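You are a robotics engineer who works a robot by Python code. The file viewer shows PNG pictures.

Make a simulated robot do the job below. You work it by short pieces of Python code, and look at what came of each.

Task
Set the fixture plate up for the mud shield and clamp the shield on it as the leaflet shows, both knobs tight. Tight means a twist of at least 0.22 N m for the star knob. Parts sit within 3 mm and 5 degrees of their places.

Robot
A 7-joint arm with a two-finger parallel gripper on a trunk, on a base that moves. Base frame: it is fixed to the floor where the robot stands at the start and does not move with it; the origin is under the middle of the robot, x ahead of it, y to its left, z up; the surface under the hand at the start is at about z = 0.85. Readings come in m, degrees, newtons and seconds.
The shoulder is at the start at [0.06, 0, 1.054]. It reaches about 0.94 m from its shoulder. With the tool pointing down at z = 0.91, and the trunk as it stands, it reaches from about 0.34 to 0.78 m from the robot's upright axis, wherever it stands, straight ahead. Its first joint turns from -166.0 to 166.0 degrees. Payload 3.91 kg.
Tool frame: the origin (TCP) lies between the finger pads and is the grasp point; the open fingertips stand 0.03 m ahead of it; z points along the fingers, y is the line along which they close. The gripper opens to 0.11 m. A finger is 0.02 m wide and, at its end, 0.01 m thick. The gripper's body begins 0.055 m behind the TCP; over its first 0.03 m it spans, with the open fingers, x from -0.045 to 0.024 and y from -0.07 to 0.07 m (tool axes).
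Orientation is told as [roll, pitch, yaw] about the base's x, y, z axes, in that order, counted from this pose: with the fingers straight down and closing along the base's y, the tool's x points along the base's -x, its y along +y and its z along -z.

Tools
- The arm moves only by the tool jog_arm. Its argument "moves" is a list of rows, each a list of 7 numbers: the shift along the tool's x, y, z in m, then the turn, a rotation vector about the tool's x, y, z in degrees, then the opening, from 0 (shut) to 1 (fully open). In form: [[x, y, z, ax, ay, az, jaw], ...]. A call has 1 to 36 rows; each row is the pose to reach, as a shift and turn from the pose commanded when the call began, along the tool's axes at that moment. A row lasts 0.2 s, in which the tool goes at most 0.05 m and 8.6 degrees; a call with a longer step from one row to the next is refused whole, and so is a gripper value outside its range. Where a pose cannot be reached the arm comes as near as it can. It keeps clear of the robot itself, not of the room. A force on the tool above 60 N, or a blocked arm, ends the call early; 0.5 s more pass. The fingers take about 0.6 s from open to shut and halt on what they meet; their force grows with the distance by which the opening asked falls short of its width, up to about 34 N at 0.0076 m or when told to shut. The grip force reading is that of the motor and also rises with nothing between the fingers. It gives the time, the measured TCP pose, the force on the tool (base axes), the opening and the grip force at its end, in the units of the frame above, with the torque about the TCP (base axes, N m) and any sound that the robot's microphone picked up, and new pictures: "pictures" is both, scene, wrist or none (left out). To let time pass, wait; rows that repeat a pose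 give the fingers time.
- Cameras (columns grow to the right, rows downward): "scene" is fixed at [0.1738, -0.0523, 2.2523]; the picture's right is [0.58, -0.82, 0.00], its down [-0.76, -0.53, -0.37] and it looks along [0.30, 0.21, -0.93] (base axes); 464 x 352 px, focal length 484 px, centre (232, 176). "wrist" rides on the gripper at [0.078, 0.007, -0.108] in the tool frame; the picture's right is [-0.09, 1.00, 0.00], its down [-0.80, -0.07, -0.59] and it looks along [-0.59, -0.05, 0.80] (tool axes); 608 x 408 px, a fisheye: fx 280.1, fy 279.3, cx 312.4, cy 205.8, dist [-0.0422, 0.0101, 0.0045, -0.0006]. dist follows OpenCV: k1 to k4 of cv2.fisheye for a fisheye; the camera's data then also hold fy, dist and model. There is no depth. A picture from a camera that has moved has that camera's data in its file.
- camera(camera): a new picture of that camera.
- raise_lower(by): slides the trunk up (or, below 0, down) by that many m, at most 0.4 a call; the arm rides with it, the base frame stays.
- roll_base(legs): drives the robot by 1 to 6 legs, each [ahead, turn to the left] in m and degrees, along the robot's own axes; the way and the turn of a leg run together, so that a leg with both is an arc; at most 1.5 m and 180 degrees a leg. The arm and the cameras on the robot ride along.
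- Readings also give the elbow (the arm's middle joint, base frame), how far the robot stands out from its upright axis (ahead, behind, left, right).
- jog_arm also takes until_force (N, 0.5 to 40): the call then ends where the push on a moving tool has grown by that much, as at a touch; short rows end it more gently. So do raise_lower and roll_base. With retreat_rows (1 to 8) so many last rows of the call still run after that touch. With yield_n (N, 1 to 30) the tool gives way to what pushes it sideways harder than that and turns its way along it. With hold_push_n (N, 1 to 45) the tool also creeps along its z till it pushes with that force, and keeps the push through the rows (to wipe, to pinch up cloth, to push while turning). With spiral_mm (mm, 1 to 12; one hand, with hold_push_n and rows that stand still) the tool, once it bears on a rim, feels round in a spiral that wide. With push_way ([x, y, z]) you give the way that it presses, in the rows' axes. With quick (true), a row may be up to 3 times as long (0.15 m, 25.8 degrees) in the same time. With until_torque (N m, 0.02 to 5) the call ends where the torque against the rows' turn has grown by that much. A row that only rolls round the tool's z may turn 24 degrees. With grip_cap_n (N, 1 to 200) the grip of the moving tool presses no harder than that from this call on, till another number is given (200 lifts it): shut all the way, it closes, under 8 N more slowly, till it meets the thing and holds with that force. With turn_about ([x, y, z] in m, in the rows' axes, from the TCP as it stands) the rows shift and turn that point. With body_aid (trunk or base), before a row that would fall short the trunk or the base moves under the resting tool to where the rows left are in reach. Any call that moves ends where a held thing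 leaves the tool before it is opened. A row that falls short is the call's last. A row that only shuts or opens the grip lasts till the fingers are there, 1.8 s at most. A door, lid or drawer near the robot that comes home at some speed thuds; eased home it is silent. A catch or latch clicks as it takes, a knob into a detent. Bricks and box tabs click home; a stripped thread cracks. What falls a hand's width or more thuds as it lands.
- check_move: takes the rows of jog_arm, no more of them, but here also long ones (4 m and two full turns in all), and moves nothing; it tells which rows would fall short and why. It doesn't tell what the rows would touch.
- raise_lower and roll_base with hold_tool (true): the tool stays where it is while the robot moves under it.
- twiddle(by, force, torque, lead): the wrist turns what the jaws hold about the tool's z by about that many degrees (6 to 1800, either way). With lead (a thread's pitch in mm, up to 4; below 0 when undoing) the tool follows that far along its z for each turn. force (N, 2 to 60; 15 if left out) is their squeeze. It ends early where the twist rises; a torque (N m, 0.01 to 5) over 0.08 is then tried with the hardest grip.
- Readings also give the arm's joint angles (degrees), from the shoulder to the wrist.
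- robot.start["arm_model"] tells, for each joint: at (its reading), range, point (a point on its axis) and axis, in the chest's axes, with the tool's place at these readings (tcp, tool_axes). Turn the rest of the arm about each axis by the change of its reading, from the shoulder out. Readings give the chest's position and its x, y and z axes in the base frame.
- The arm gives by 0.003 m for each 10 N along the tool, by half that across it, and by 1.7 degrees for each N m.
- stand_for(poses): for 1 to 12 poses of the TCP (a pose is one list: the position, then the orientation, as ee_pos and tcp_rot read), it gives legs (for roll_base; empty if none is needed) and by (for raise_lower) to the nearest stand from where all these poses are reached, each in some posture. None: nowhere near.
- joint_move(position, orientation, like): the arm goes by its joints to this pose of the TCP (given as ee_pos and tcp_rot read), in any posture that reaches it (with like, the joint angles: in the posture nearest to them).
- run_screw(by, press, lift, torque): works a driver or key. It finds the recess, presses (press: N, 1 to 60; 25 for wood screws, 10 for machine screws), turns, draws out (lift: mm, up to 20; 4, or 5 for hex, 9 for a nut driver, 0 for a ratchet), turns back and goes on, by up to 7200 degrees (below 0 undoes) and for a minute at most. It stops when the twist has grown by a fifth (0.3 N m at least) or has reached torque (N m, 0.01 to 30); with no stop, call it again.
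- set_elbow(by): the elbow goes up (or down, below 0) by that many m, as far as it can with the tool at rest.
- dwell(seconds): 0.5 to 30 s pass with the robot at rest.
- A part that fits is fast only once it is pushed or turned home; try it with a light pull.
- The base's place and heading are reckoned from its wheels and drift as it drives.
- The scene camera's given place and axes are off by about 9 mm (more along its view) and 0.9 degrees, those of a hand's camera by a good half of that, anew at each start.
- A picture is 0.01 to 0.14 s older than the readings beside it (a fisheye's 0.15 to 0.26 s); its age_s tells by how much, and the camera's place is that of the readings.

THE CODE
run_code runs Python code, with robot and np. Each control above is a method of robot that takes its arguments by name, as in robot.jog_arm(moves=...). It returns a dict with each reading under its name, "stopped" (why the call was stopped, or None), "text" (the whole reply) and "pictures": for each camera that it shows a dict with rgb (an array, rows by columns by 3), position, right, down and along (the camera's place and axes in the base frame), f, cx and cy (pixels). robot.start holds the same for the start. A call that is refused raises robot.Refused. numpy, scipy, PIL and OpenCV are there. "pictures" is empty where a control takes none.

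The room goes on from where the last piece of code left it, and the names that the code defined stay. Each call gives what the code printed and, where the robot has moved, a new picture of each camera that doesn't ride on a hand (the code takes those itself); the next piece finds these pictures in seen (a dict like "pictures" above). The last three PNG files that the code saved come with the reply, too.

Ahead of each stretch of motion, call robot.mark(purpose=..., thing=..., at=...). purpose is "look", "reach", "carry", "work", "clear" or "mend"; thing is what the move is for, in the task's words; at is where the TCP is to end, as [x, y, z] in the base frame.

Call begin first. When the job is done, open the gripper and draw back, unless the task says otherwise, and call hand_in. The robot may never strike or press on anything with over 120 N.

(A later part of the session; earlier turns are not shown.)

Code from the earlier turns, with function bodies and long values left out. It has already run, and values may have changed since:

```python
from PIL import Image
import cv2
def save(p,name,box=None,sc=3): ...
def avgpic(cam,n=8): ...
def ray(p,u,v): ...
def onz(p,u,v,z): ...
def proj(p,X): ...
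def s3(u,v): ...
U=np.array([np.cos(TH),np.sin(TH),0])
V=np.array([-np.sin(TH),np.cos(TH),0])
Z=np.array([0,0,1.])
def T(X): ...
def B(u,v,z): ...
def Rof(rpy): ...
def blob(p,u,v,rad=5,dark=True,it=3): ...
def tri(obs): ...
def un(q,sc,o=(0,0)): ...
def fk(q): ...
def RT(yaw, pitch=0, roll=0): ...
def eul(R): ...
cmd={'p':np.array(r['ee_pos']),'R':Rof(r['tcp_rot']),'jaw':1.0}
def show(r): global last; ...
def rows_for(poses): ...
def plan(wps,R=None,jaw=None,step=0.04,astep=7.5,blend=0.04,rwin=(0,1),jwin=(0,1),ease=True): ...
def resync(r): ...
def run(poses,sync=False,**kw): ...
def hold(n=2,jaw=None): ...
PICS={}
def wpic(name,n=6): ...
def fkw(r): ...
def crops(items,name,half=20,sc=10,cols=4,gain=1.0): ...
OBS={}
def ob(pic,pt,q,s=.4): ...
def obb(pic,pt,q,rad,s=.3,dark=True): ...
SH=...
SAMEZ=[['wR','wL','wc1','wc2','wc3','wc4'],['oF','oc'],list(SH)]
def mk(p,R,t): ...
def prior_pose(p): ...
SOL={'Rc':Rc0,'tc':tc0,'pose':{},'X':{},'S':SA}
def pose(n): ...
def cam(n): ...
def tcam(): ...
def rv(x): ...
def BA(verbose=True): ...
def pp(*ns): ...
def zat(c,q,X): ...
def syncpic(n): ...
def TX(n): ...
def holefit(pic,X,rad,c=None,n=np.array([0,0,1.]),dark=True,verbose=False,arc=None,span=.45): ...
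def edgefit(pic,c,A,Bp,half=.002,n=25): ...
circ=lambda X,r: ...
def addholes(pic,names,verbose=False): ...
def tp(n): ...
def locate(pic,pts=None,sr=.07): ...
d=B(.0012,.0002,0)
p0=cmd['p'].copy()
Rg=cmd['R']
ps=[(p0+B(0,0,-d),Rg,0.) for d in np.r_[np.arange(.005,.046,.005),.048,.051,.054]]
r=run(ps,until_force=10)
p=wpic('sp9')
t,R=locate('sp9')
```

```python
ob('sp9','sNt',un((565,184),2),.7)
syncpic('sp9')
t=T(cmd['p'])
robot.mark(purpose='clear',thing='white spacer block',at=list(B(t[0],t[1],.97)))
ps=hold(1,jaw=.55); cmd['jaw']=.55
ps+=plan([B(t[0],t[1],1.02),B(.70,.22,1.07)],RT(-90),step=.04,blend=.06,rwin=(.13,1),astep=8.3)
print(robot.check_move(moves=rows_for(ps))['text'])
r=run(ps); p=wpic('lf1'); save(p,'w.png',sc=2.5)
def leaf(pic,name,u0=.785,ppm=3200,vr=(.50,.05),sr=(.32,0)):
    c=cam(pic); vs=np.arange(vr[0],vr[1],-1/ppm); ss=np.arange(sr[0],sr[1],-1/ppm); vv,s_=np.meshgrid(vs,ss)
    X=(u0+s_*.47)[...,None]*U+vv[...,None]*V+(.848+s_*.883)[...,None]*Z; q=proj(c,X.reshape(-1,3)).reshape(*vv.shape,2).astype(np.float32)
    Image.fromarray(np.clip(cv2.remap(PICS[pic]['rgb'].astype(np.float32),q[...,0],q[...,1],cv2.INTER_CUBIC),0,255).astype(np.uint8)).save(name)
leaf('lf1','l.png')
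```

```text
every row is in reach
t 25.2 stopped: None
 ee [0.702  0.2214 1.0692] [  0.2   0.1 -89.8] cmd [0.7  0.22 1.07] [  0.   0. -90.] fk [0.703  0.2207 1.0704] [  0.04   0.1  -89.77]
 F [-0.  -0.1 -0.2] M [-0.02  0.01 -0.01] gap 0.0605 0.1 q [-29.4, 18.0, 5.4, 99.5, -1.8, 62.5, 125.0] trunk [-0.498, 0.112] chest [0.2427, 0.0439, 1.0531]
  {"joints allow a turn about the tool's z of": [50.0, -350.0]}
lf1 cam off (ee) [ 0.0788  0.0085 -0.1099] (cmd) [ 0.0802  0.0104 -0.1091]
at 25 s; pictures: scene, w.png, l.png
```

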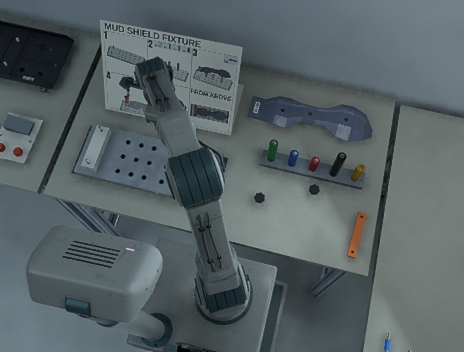

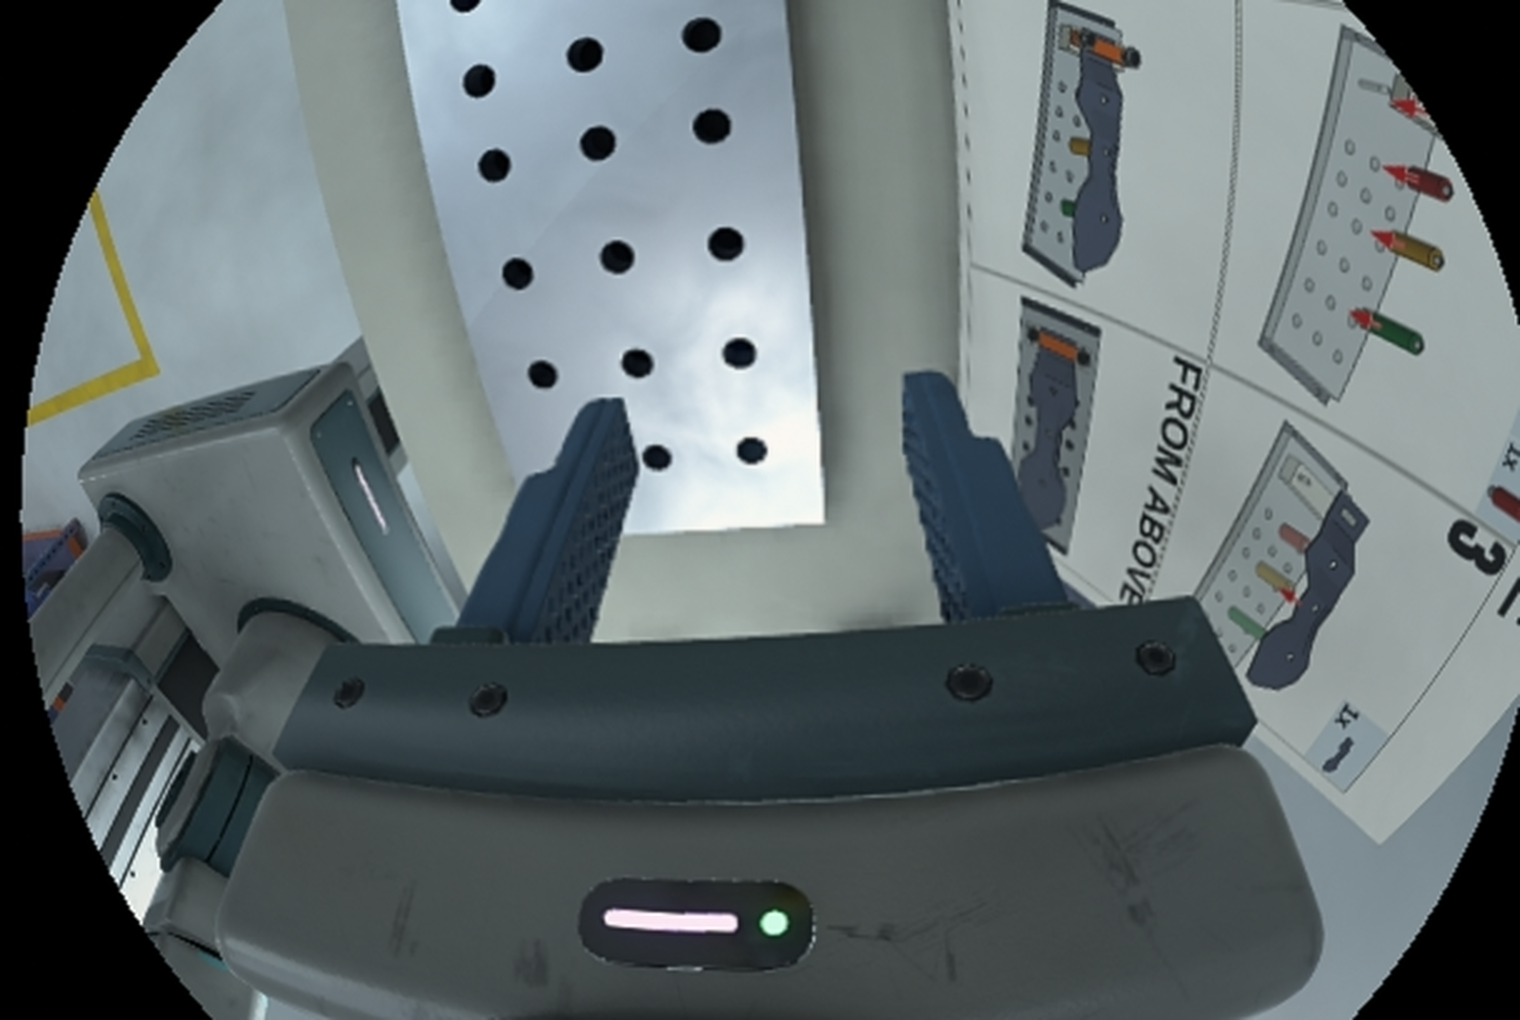

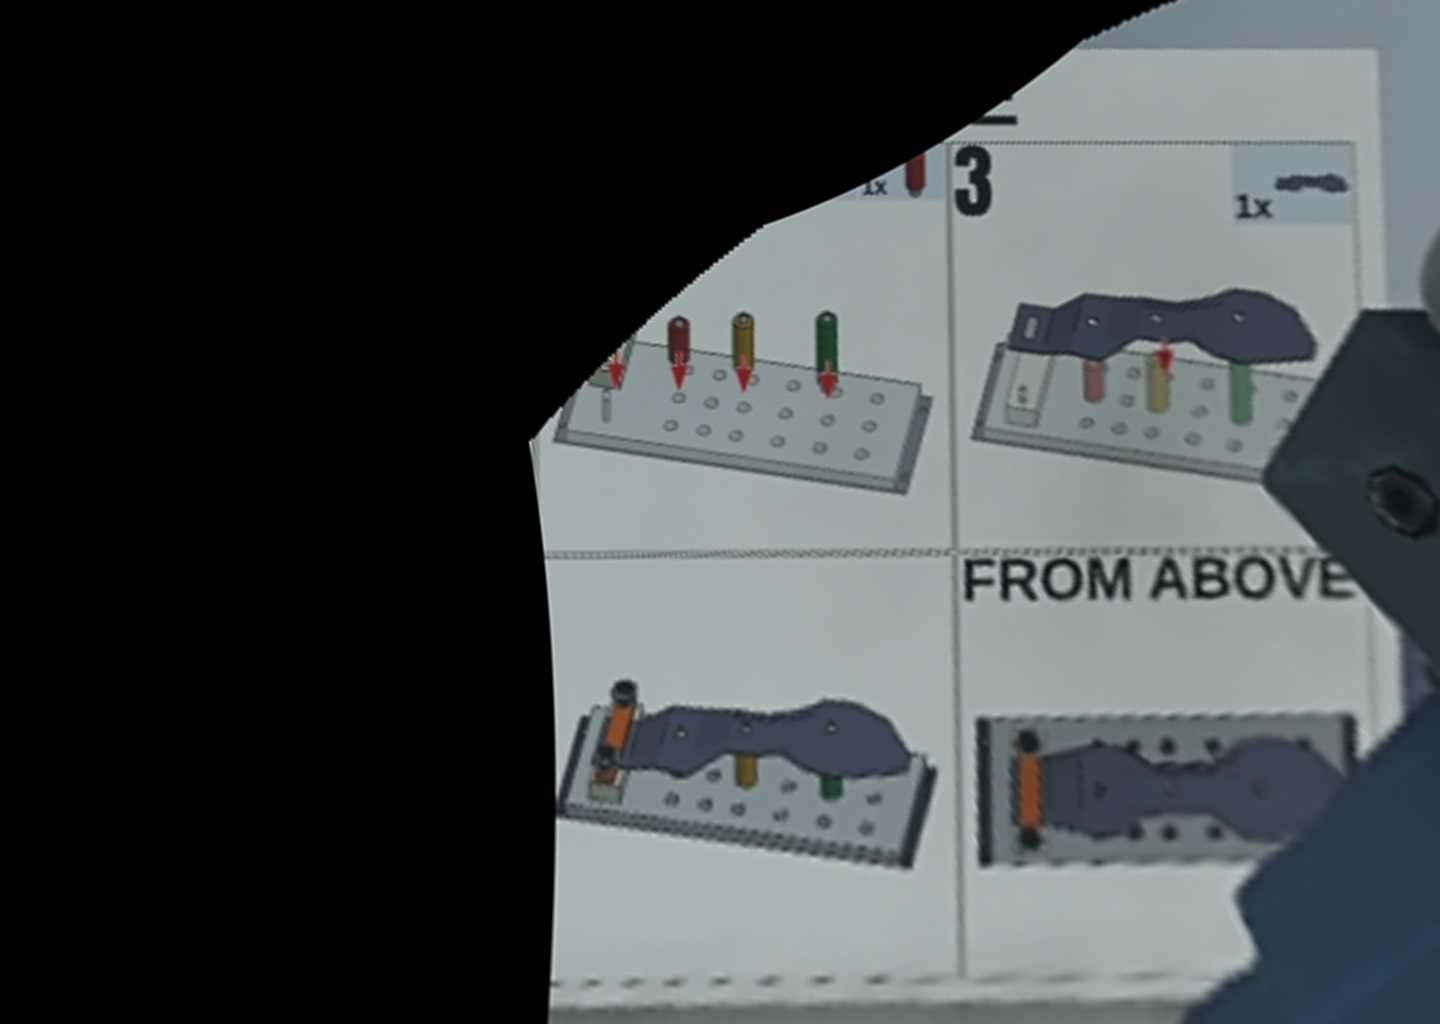

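```python
addholes('lf1',['h02','h12','h22','h03','h13','h23','h04','h14','h24','h05','h15','h25','h16','h26'])
def drop(*pics):
    for k in [k for k in OBS if k[0] in pics]: del OBS[k]
drop('sp6','sp7','sp8')
import time; t0=time.time(); BA(); print(time.time()-t0); pp('tred','tblack','tblue','h11','h13','h15','sNt','sFt')
syncpic('lf1'); c=TX('tred')
robot.mark(purpose='reach',thing='red pin',at=list(B(c[0],c[1],.93)))
ps=plan([B(c[0],c[1],1.06),B(c[0],c[1],.99)],RT(-90),jaw=.42,step=.045,blend=.05)
r=run(ps+[ps[-1]]); p=wpic('rd1'); save(p,'w.png',sc=2.5)
```

```text
cost 48.2 dof 248 rot deg [-1.12 -0.69  0.15] tc [ 0.0774  0.0125 -0.1057] sd mm [0.53 0.22 1.18] finger [-0.08  1.26 -0.2 ]
   sp1 [ 1.2  0.5  0.1  0.  -0.3  0.6]
   w0 [ 0.1  0.  -0.4 -0.6  0.1  0.2]
   w1 [-0.9 -0.7 -0.3 -0.7  0.5 -0.5]
   sp3 [-0.6  2.  -0.2  0.3  0.2 -0. ]
   sp4 [-0.4 -1.   0.7 -0.  -0.2 -1. ]
   sp5 [ 0.8  0.5 -0.3  0.6  0.1 -0.2]
   sp9 [-0.1 -0.6 -0.2  0.3 -0.5 -0.2]
   lf1 [ 0.1 -0.3  0.6 -0.1  0.1  1.2]
1.6488044261932373
tred [ 0.7362 -0.2159  0.9449] [1.9 0.8 2.3]
tblack [ 0.7369 -0.2812  1.0114] [1.5 0.7 1.6]
tblue [ 0.7366 -0.1515  0.9576] [1.5 1.2 2.2]
h11 [0.6312 0.36   0.8727] [0.5 0.3 1.3]
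h13 [0.6306 0.2749 0.8727] [0.4 0.3 1.3]
h15 [0.6298 0.1653 0.8728] [0.4 0.4 1.3]
sNt [0.5759 0.4438 0.9262] [0.5 0.4 1.4]
sFt [0.6882 0.4429 0.9261] [0.6 0.5 1.4]
t 28.1 stopped: None
 ee [ 0.7334 -0.2192  0.9938] [ -0.3   0.  -90.1] cmd [ 0.7362 -0.2159  0.99  ] [  0.   0. -90.] fk [ 0.7329 -0.219   0.9934] [ -0.28  -0.06 -90.14]
 F [ 0.3 -0.3  0.6] M [-0.02  0.02  0.  ] gap 0.0464 0.1 q [12.9, 21.5, -10.8, 108.8, 4.9, 50.4, 63.9] trunk [-0.498, 0.112] chest [0.2425, 0.0445, 1.0536]
  {"joints allow a turn about the tool's z of": [160.0, -290.0]}
rd1 cam off (ee) [ 0.0805  0.0063 -0.1067] (cmd) [ 0.0773  0.0035 -0.1105]
at 28 s; pictures: scene, w.png
```

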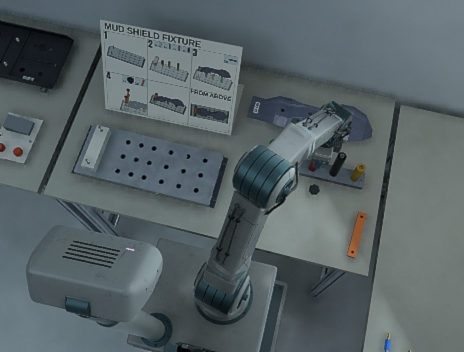

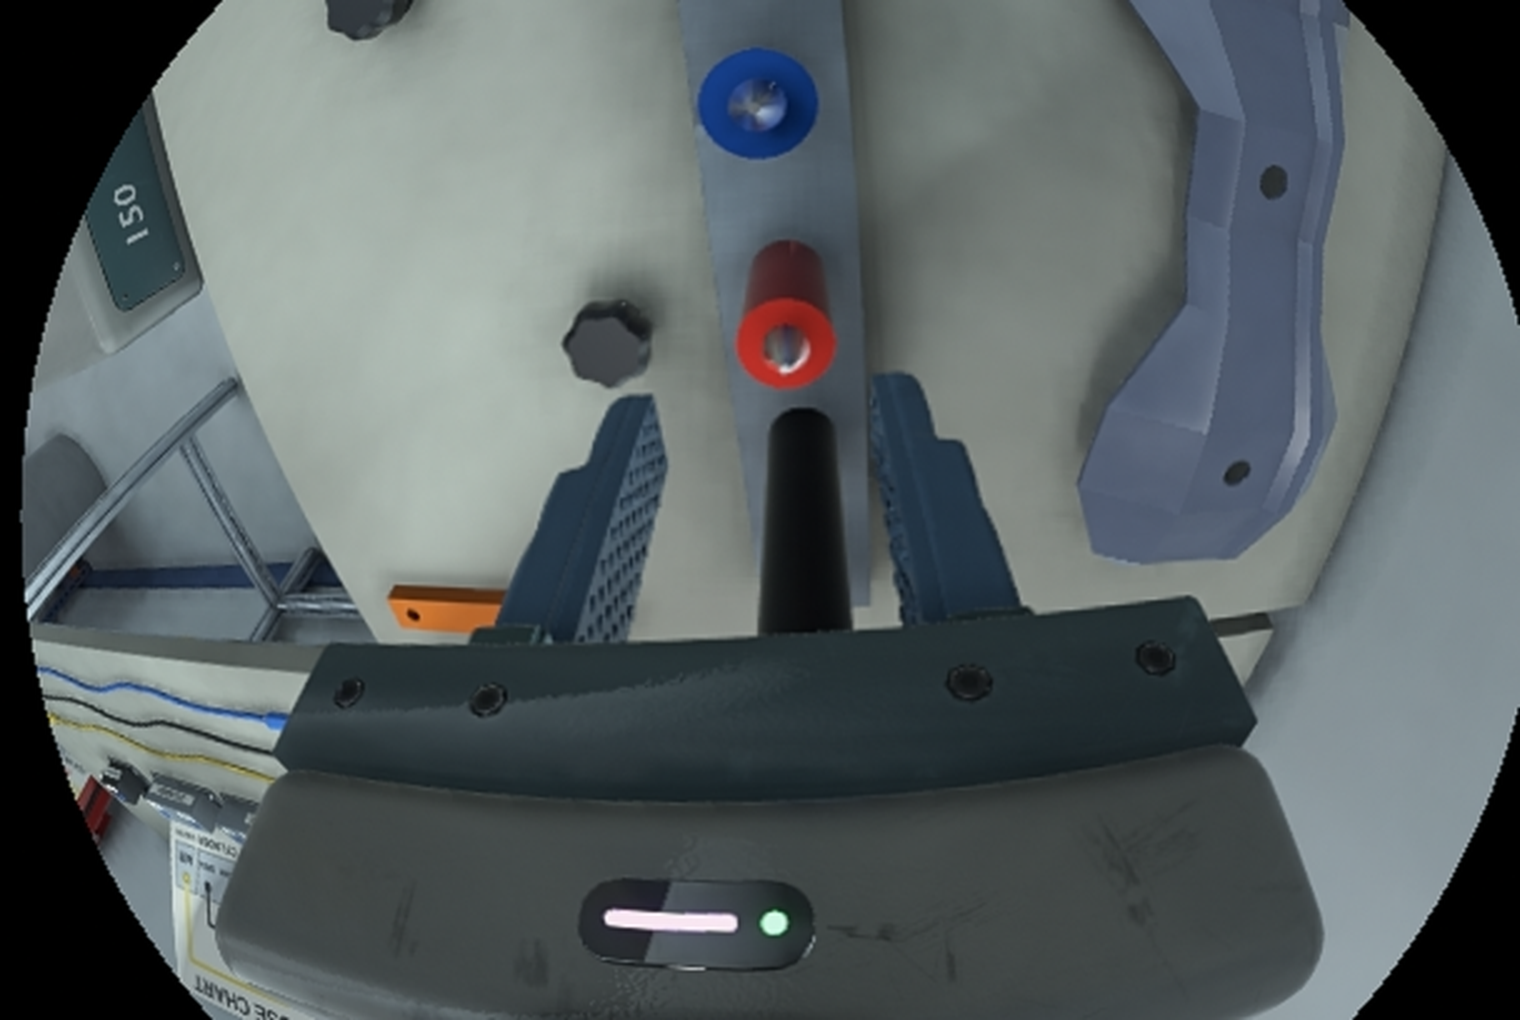

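```python
its=[]
def fitc(pic,nm,q,z,rad,dark=None,s=.3,arc=None,span=.25):
    c=cam(pic); qq,X,r_=holefit(pic,onz(c,*q,z),rad,dark=dark,arc=arc,span=span); ob(pic,nm,qq,s); print(pic,nm,T(X),round(r_*1000,2)); its.append((PICS[pic],qq,proj(c,circ(X,r_))))
fitc('rd1','cred',un((786,343),2.5),.931,.012); fitc('rd1','cblue',un((758,103),2.5),.944,.012)
fitc('w1','cred',un((622,403),5,(220,50)),.931,.012); fitc('w1','cblue',un((864,410),5,(220,50)),.944,.012); fitc('w1','cyel',un((138,483),5,(220,50)),.955,.012); fitc('w1','cgrn',un((1135,466),5,(220,50)),.975,.012)
fitc('sp1','cred',un((1302,340),2.5),.931,.012,s=.6); fitc('sp1','cblue',un((1398,161),2.5),.944,.012,s=.6)
fitc('rd1','sh2',un((1273,182),2.5),.889,.006,True); fitc('rd1','sh3',un((1237,472),2.5),.902,.006,True)
obb('rd1','oN',un((413,614),2.5),5); obb('w0','oN',un((252,704),4,(280,0)),4); obb('S','oN',un((705,1001),6,(235,85)),3); SAMEZ[1]=['oF','oN']
crops(its,'a.png',half=28,sc=6,cols=4,gain=1.3)
BA(); pp('cred','cblue','tred','tblue','tblack','sh2','sh3','oN','oF'); tp('rd1')
```

```text
rd1 cred [ 0.7376 -0.2144  0.931 ] 12.93
rd1 cblue [ 0.7381 -0.15    0.944 ] 12.77
w1 cred [ 0.7356 -0.216   0.931 ] 12.74
w1 cblue [ 0.7358 -0.1519  0.944 ] 12.78
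w1 cyel [ 0.7351 -0.3452  0.955 ] 12.79
w1 cgrn [ 0.7394 -0.0842  0.975 ] 13.16
sp1 cred [ 0.735  -0.2154  0.931 ] 12.79
sp1 cblue [ 0.7348 -0.1516  0.944 ] 12.73
rd1 sh2 [ 0.9113 -0.1726  0.889 ] 6.6
rd1 sh3 [ 0.911  -0.2877  0.902 ] 6.07
cost 57.5 dof 262 rot deg [-1.19 -0.66  0.11] tc [ 0.0775  0.0124 -0.1055] sd mm [0.52 0.21 1.18] finger [-0.08  1.19 -0.2 ]
   sp1 [ 1.8  1.1  0.3 -0.1 -0.7  0.8]
   w0 [ 0.2  0.1 -0.3 -0.5  0.1  0.2]
   w1 [-0.9 -0.3  0.4 -0.6  0.2 -0.5]
   sp3 [-0.6  1.9 -0.2  0.2  0.2 -0. ]
   sp4 [-0.5 -1.1  0.8 -0.1 -0.1 -1. ]
   sp5 [ 0.7  0.3 -0.2  0.5  0.1 -0.3]
   sp9 [ 0.  -0.7 -0.1  0.3 -0.5 -0.2]
   lf1 [0.2 0.3 0.6 0.2 0.1 1.1]
   rd1 [-0.4 -1.2 -1.2 -0.1  0.4  0.1]
cred [ 0.7371 -0.2156  0.9291] [0.5 0.5 1.4]
cblue [ 0.7375 -0.1507  0.9416] [0.4 0.5 1.4]
tred [ 0.7368 -0.2157  0.9447] [1.8 0.7 2.3]
tblue [ 0.7373 -0.1511  0.9572] [1.5 1.1 2.1]
tblack [ 0.7375 -0.281   1.0114] [1.5 0.7 1.6]
sh2 [ 0.9092 -0.1728  0.8898] [1.5 0.8 2.2]
sh3 [ 0.9072 -0.2851  0.9052] [1.2 0.6 1.7]
oN [ 0.5107 -0.3778  0.8596] [0.7 0.8 1.6]
oF [ 0.6224 -0.3876  0.8595] [0.7 0.7 1.6]
rd1 [ 0.7326 -0.2194  0.9929] [ -0.32  -0.02 -90.11]
at 28 s; pictures: a.png
```

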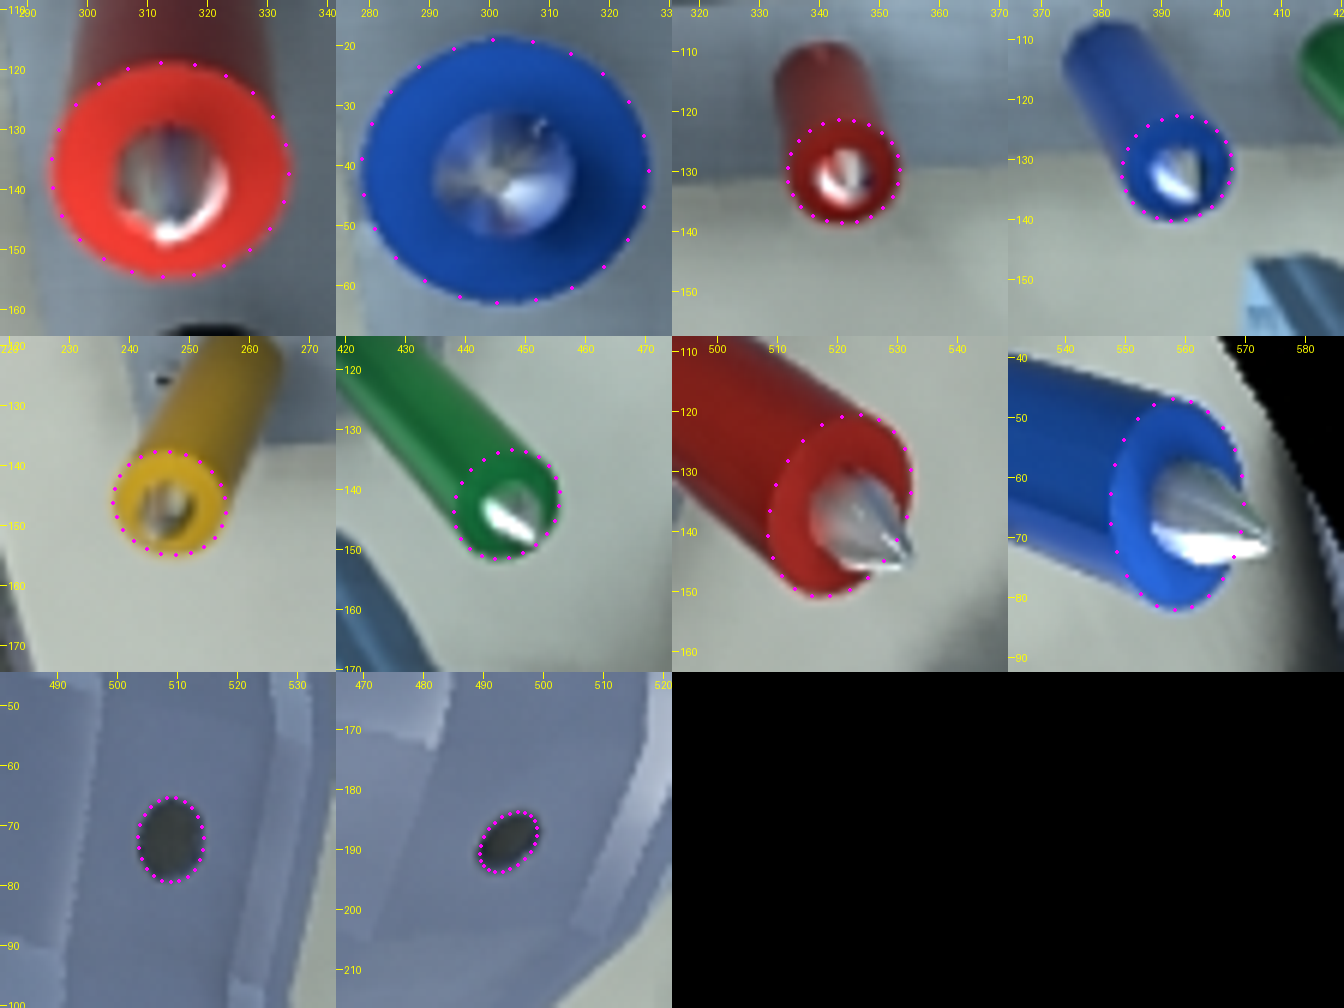

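```python
c=TX('cred'); print('rack top',zat(cam('rd1'),un((789,241),2.5),SOL['X']['cred']+V*.013))
syncpic('rd1')
g=B(c[0],c[1]+.001,.931); Rg=RT(-90)
ps=plan([g+[0,0,.04],g],Rg,step=.02,blend=.015,rwin=(0,.4))
r=run(ps+[ps[-1]]); p=wpic('rd2')
t,R=tp('rd2'); X=R.T@(SOL['X']['cred']-t); q,X,rad=holefit('rd2',X,.013,c=tcam(),dark=None,span=.2); print(X,rad)
save(p,'w.png',sc=2)
```

```text
rack top (np.float64(0.8711414997938491), np.float64(0.001933135848113044))
t 29.5 stopped: None
 ee [ 0.7379 -0.2119  0.9289] [  0.2   0.  -90. ] cmd [ 0.7371 -0.2146  0.931 ] [  0.   0. -90.] fk [ 0.7381 -0.2113  0.9284] [  0.08   0.06 -90.13]
 F [-0.5 -0.8 -0.1] M [-0.02  0.02  0.03] gap 0.0464 0.0 q [12.9, 27.7, -9.7, 111.8, 7.0, 41.0, 63.2] trunk [-0.498, 0.112] chest [0.2428, 0.0445, 1.0536]
  {"joints allow a turn about the tool's z of": [160.0, -290.0]}
rd2 cam off (ee) [ 0.0799  0.0078 -0.108 ] (cmd) [ 0.0826  0.0086 -0.1059]
rd2 [ 0.7379 -0.2116  0.9288] [  0.15   0.03 -90.05]
[-0.0029 -0.0002 -0.0003] 0.012886532235235497
at 30 s; pictures: scene, w.png
```

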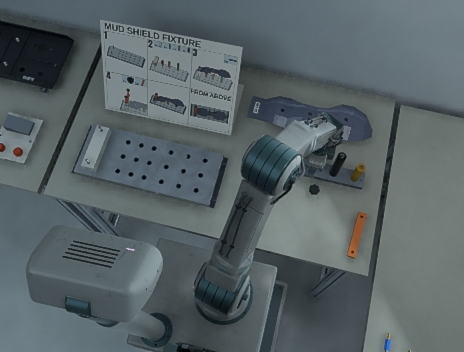

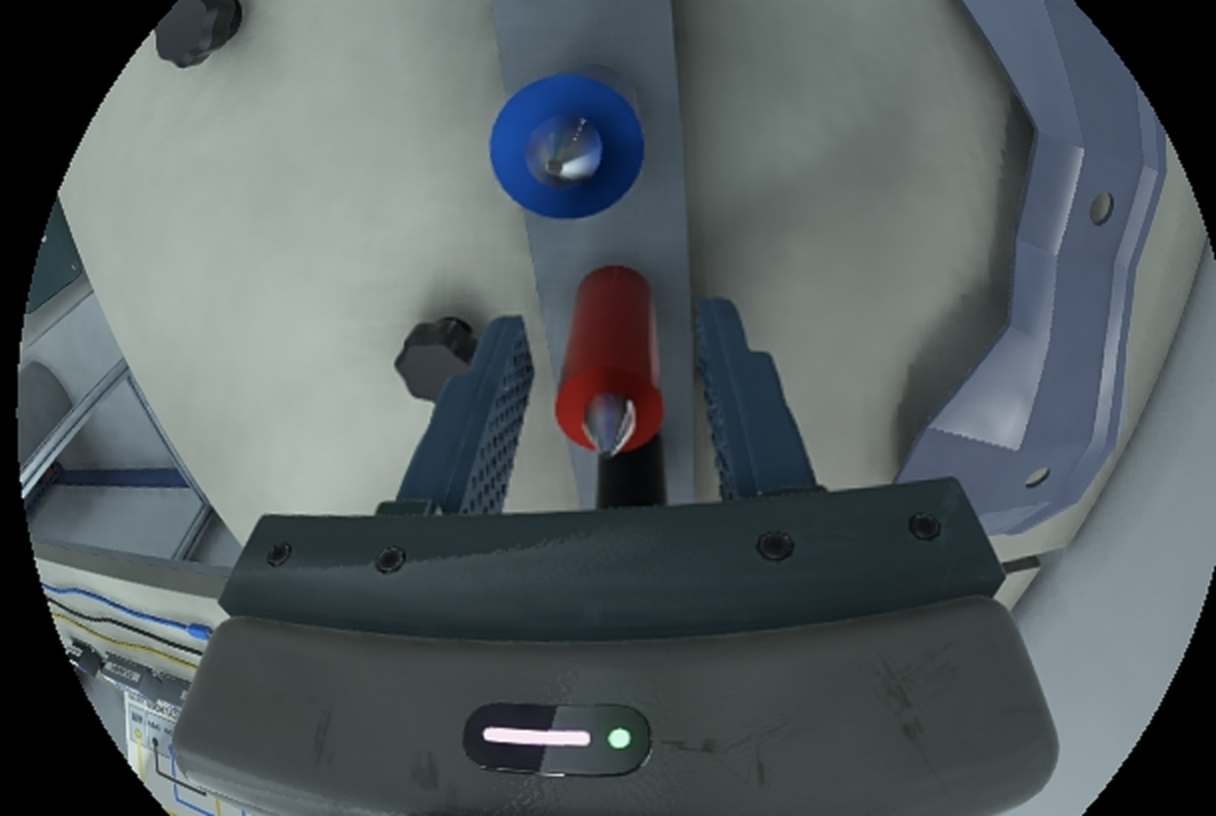

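```python
its=[]; fitc('rd2','cred',proj(cam('rd2'),SOL['X']['cred'])[0],.929,.013); fitc('rd2','cblue',proj(cam('rd2'),SOL['X']['cblue'])[0],.9416,.013)
fitc('rd2','sh2',un((1101,208),2),.8898,.0063,s=.5); fitc('rd2','sh3',un((1037,476),2),.905,.0063,s=.5)
BA(False); pp('cred','cblue','sh2','sh3'); tp('rd2'); syncpic('rd2')
r=run(hold(1,jaw=0.)); p=wpic('rd3')
h=TX('h11'); robot.mark(purpose='carry',thing='red pin',at=list(B(h[0],h[1],.931)))
p0=cmd['p'].copy()
r=run([(p0+[0,0,d],cmd['R'],0.) for d in (.004,.010,.018,.028,.04)],until_force=25); p=wpic('rd4'); save(p,'w.png',(200,80,420,280),6)
```

```text
rd2 cred [ 0.7377 -0.2146  0.929 ] 12.92
rd2 cblue [ 0.7382 -0.1498  0.9416] 12.82
rd2 sh2 [ 0.9098 -0.1724  0.8898] 6.3
rd2 sh3 [ 0.9074 -0.284   0.905 ] 5.8
cost 60.5 dof 270 rot deg [-1.19 -0.66  0.1 ] tc [ 0.0774  0.0124 -0.1055] sd mm [0.51 0.21 1.18] finger [-0.09  1.13 -0.22]
cred [ 0.7374 -0.2155  0.9286] [0.4 0.4 1.3]
cblue [ 0.7378 -0.1504  0.941 ] [0.3 0.4 1.3]
sh2 [ 0.9091 -0.1726  0.8901] [1.3 0.7 1.8]
sh3 [ 0.9078 -0.2851  0.9046] [1.1 0.6 1.5]
rd2 [ 0.7376 -0.2121  0.9289] [  0.15   0.03 -90.04]
t 30.1 stopped: None
 ee [ 0.7379 -0.2118  0.929 ] [  0.3   0.  -90. ] cmd [ 0.7376 -0.2121  0.9289] [  0.15   0.03 -90.04] fk [ 0.7382 -0.2114  0.9285] [  0.17   0.02 -90.13]
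 F [ 0.1 -0.1  0.2] M [-0.04 -0.02  0.01] gap 0.025 33.9 q [12.9, 27.7, -9.7, 111.8, 7.0, 40.9, 63.2] trunk [-0.498, 0.112] chest [0.2426, 0.0445, 1.0536]
  {'mean force': [0.29, 0.1, 0.21], "joints allow a turn about the tool's z of": [160.0, -290.0]}
rd3 cam off (ee) [ 0.08    0.0079 -0.108 ] (cmd) [ 0.0803  0.0082 -0.1081]
t 32.1 stopped: None
 ee [ 0.7398 -0.2139  0.9696] [  0.2   0.  -90. ] cmd [ 0.7376 -0.2121  0.9689] [  0.15   0.03 -90.04] fk [ 0.7393 -0.2132  0.9694] [  0.15   0.04 -90.05]
 F [-0.1  0.7 -0.7] M [ 0.04 -0.01 -0.02] gap 0.0252 34.2 q [12.3, 23.9, -10.6, 109.7, 6.0, 46.8, 63.8] trunk [-0.498, 0.112] chest [0.2427, 0.0445, 1.0536]
  {"joints allow a turn about the tool's z of": [160.0, -290.0]}
rd4 cam off (ee) [ 0.0792  0.0054 -0.1078] (cmd) [ 0.0774  0.0076 -0.1085]
at 32 s; pictures: scene, w.png
```

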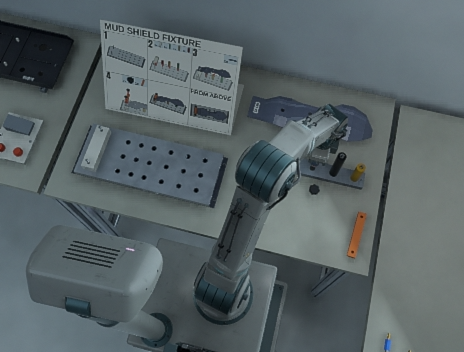

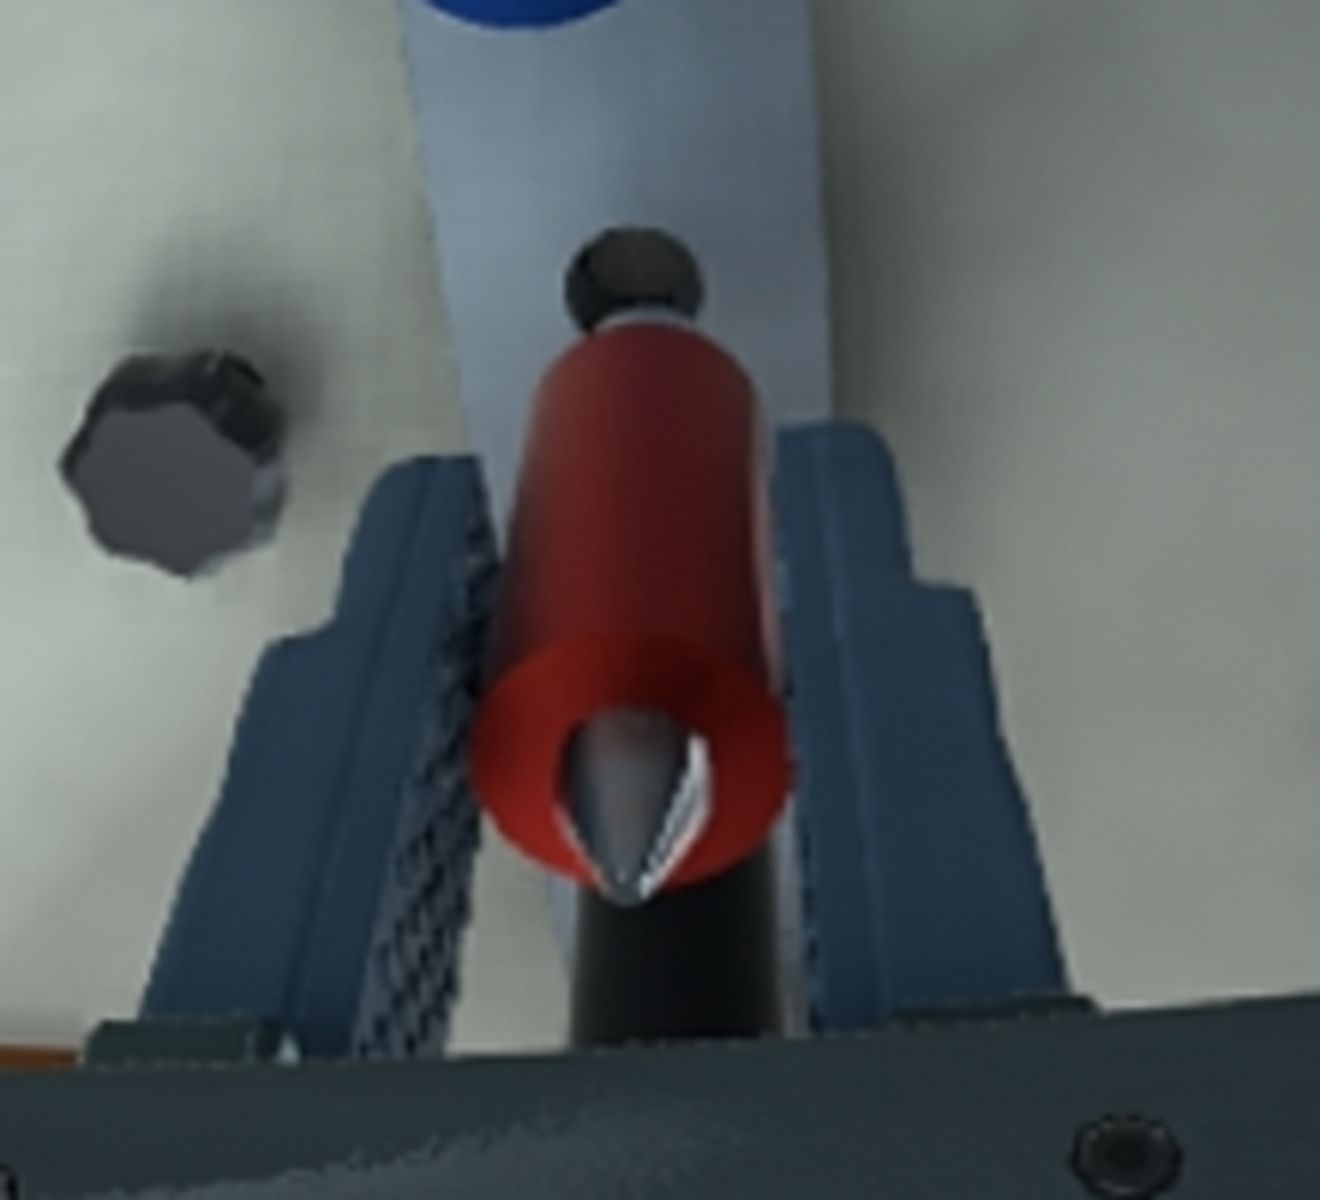

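```python
tc_=tcam()
q,X,rad=holefit('rd4',[-.003,0,0.0003],.013,c=tc_,dark=None,span=.2); print('top',X,rad)
def zfit(q,x,y=0):
    d=ray(tc_,*q); o=tc_['position']; return o+d*(x-o[0])/d[0]
print('body bottom',zfit(un((648,322),6,(200,80)),X[0]+.013),'spigot',zfit(un((648,307),6,(200,80)),X[0]+.0075))
c=cam('rd4'); print(zat(c,un((635,288),6,(200,80)),SOL['X']['cred']))
h=TX('h11'); t=T(cmd['p'])
ps=plan([B(t[0],t[1],1.005),B(.64,-.16,1.01),B(h[0],h[1]+.003,1.005),B(h[0],h[1]+.003,.975)],RT(-90),step=.045,blend=.05)
g=ps[-1][0]; ps+=[(g-[0,0,d],RT(-90),0.) for d in (.006,.011,.014,.014)]
print(robot.check_move(moves=rows_for(ps))['text'])
r=run(ps); p=wpic('rd5'); save(p,'w.png',sc=2.5)
```

```text
top [-0.0044 -0.0001  0.0003] 0.013089695646383244
body bottom [0.0086 0.0013 0.0603] spigot [0.0031 0.0004 0.0782]
(np.float64(0.8722832352983427), np.float64(0.00012297182882200624))
every row is in reach
t 36.3 stopped: None
 ee [0.6325 0.363  0.9591] [ -0.1  -0.4 -90.1] cmd [0.6313 0.363  0.961 ] [  0.   0. -90.] fk [0.6322 0.3637 0.9589] [ -0.    -0.22 -89.98]
 F [-0.3  0.4 -2.1] M [-0.02  0.03 -0.02] gap 0.0252 34.3 q [-41.2, 32.3, 13.7, 97.8, -9.5, 51.2, 148.7] trunk [-0.498, 0.112] chest [0.2426, 0.0448, 1.0535]
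  {"joints allow a turn about the tool's z of": [80.0, -360.0]}
rd5 cam off (ee) [ 0.0786  0.0056 -0.1082] (cmd) [ 0.0787  0.0068 -0.1063]
at 36 s; pictures: scene, w.png
```

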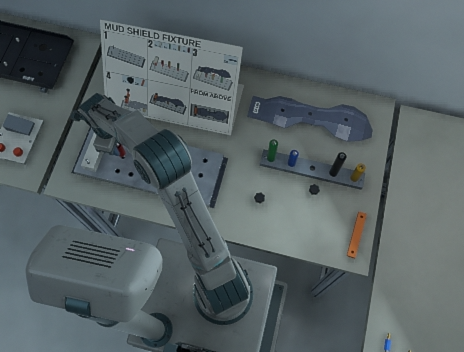

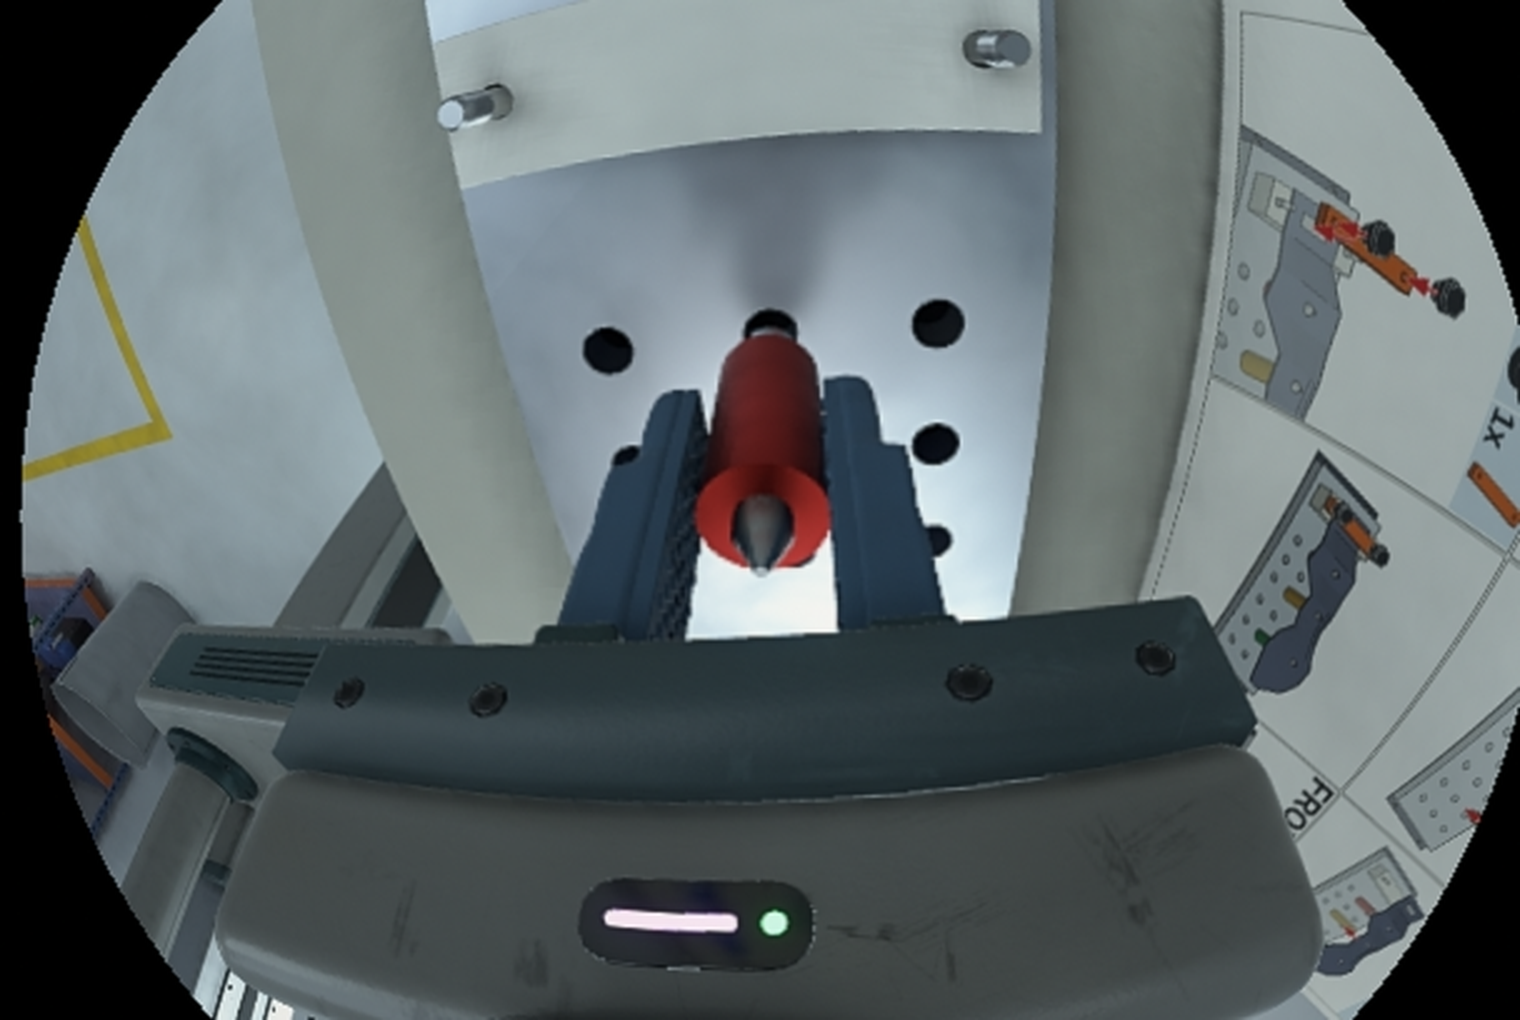

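```python
addholes('rd5',['h01','h21','h22'],True); its=[]
fitc('rd5','sNt',un((451,115),2.5),.9262,.0037,s=.5); fitc('rd5','sFt',un((1013,48),2.5),.9262,.0037,s=.5)
crops(its,'b.png',half=20,sc=12)
t,R=locate('rd5'); H=R.T@(SOL['X']['h11']-t); print('hole in tool',H)
its=[]
for n in('rd2','rd3','rd4','rd5'):
    q,X,rad=holefit(n,[-.003,0,0.0003],.013,c=tc_,dark=None,span=.2); print(n,'top',X,rad)
    m=np.r_[circ(X,.013),circ([-.003,0,.0566],.013),circ([-.003,0,.0766],.007)]
    its.append((PICS[n],(306,175),proj(tc_,m)))
crops(its,'a.png',half=60,sc=6,cols=2,gain=1.5)
crops([(PICS[n],(307,137),i[2]) for n,i in zip(('rd2','rd3','rd4','rd5'),its)],'c.png',half=22,sc=15,cols=2,gain=1.5)
```

```text
h01 [0.45 0.55 0.  ] 7.94 
h21 [0.5  0.62 0.  ] 8.02 
h22 [0.39 0.59 0.  ] 7.97 
rd5 sNt [0.5759 0.4436 0.9262] 2.98
rd5 sFt [0.6879 0.4431 0.9262] 3.78
locate rd5 5 cost 8.8 shift mm [-0.24 -0.31  0.28] [-0.5  0.3 -1.2]
rd5 [0.6318 0.3628 0.9593] [ -0.09  -0.36 -90.13]
hole in tool [-0.0023 -0.0003  0.0866]
rd2 top [-0.0034 -0.0002  0.0003] 0.01295068215579353
rd3 top [-0.0045 -0.0002  0.0003] 0.013128439594957587
rd4 top [-0.0044 -0.0001  0.0003] 0.013089695646383244
rd5 top [-0.0044 -0.      0.0003] 0.013106364178354745
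at 36 s; pictures: b.png, a.png, c.png
```

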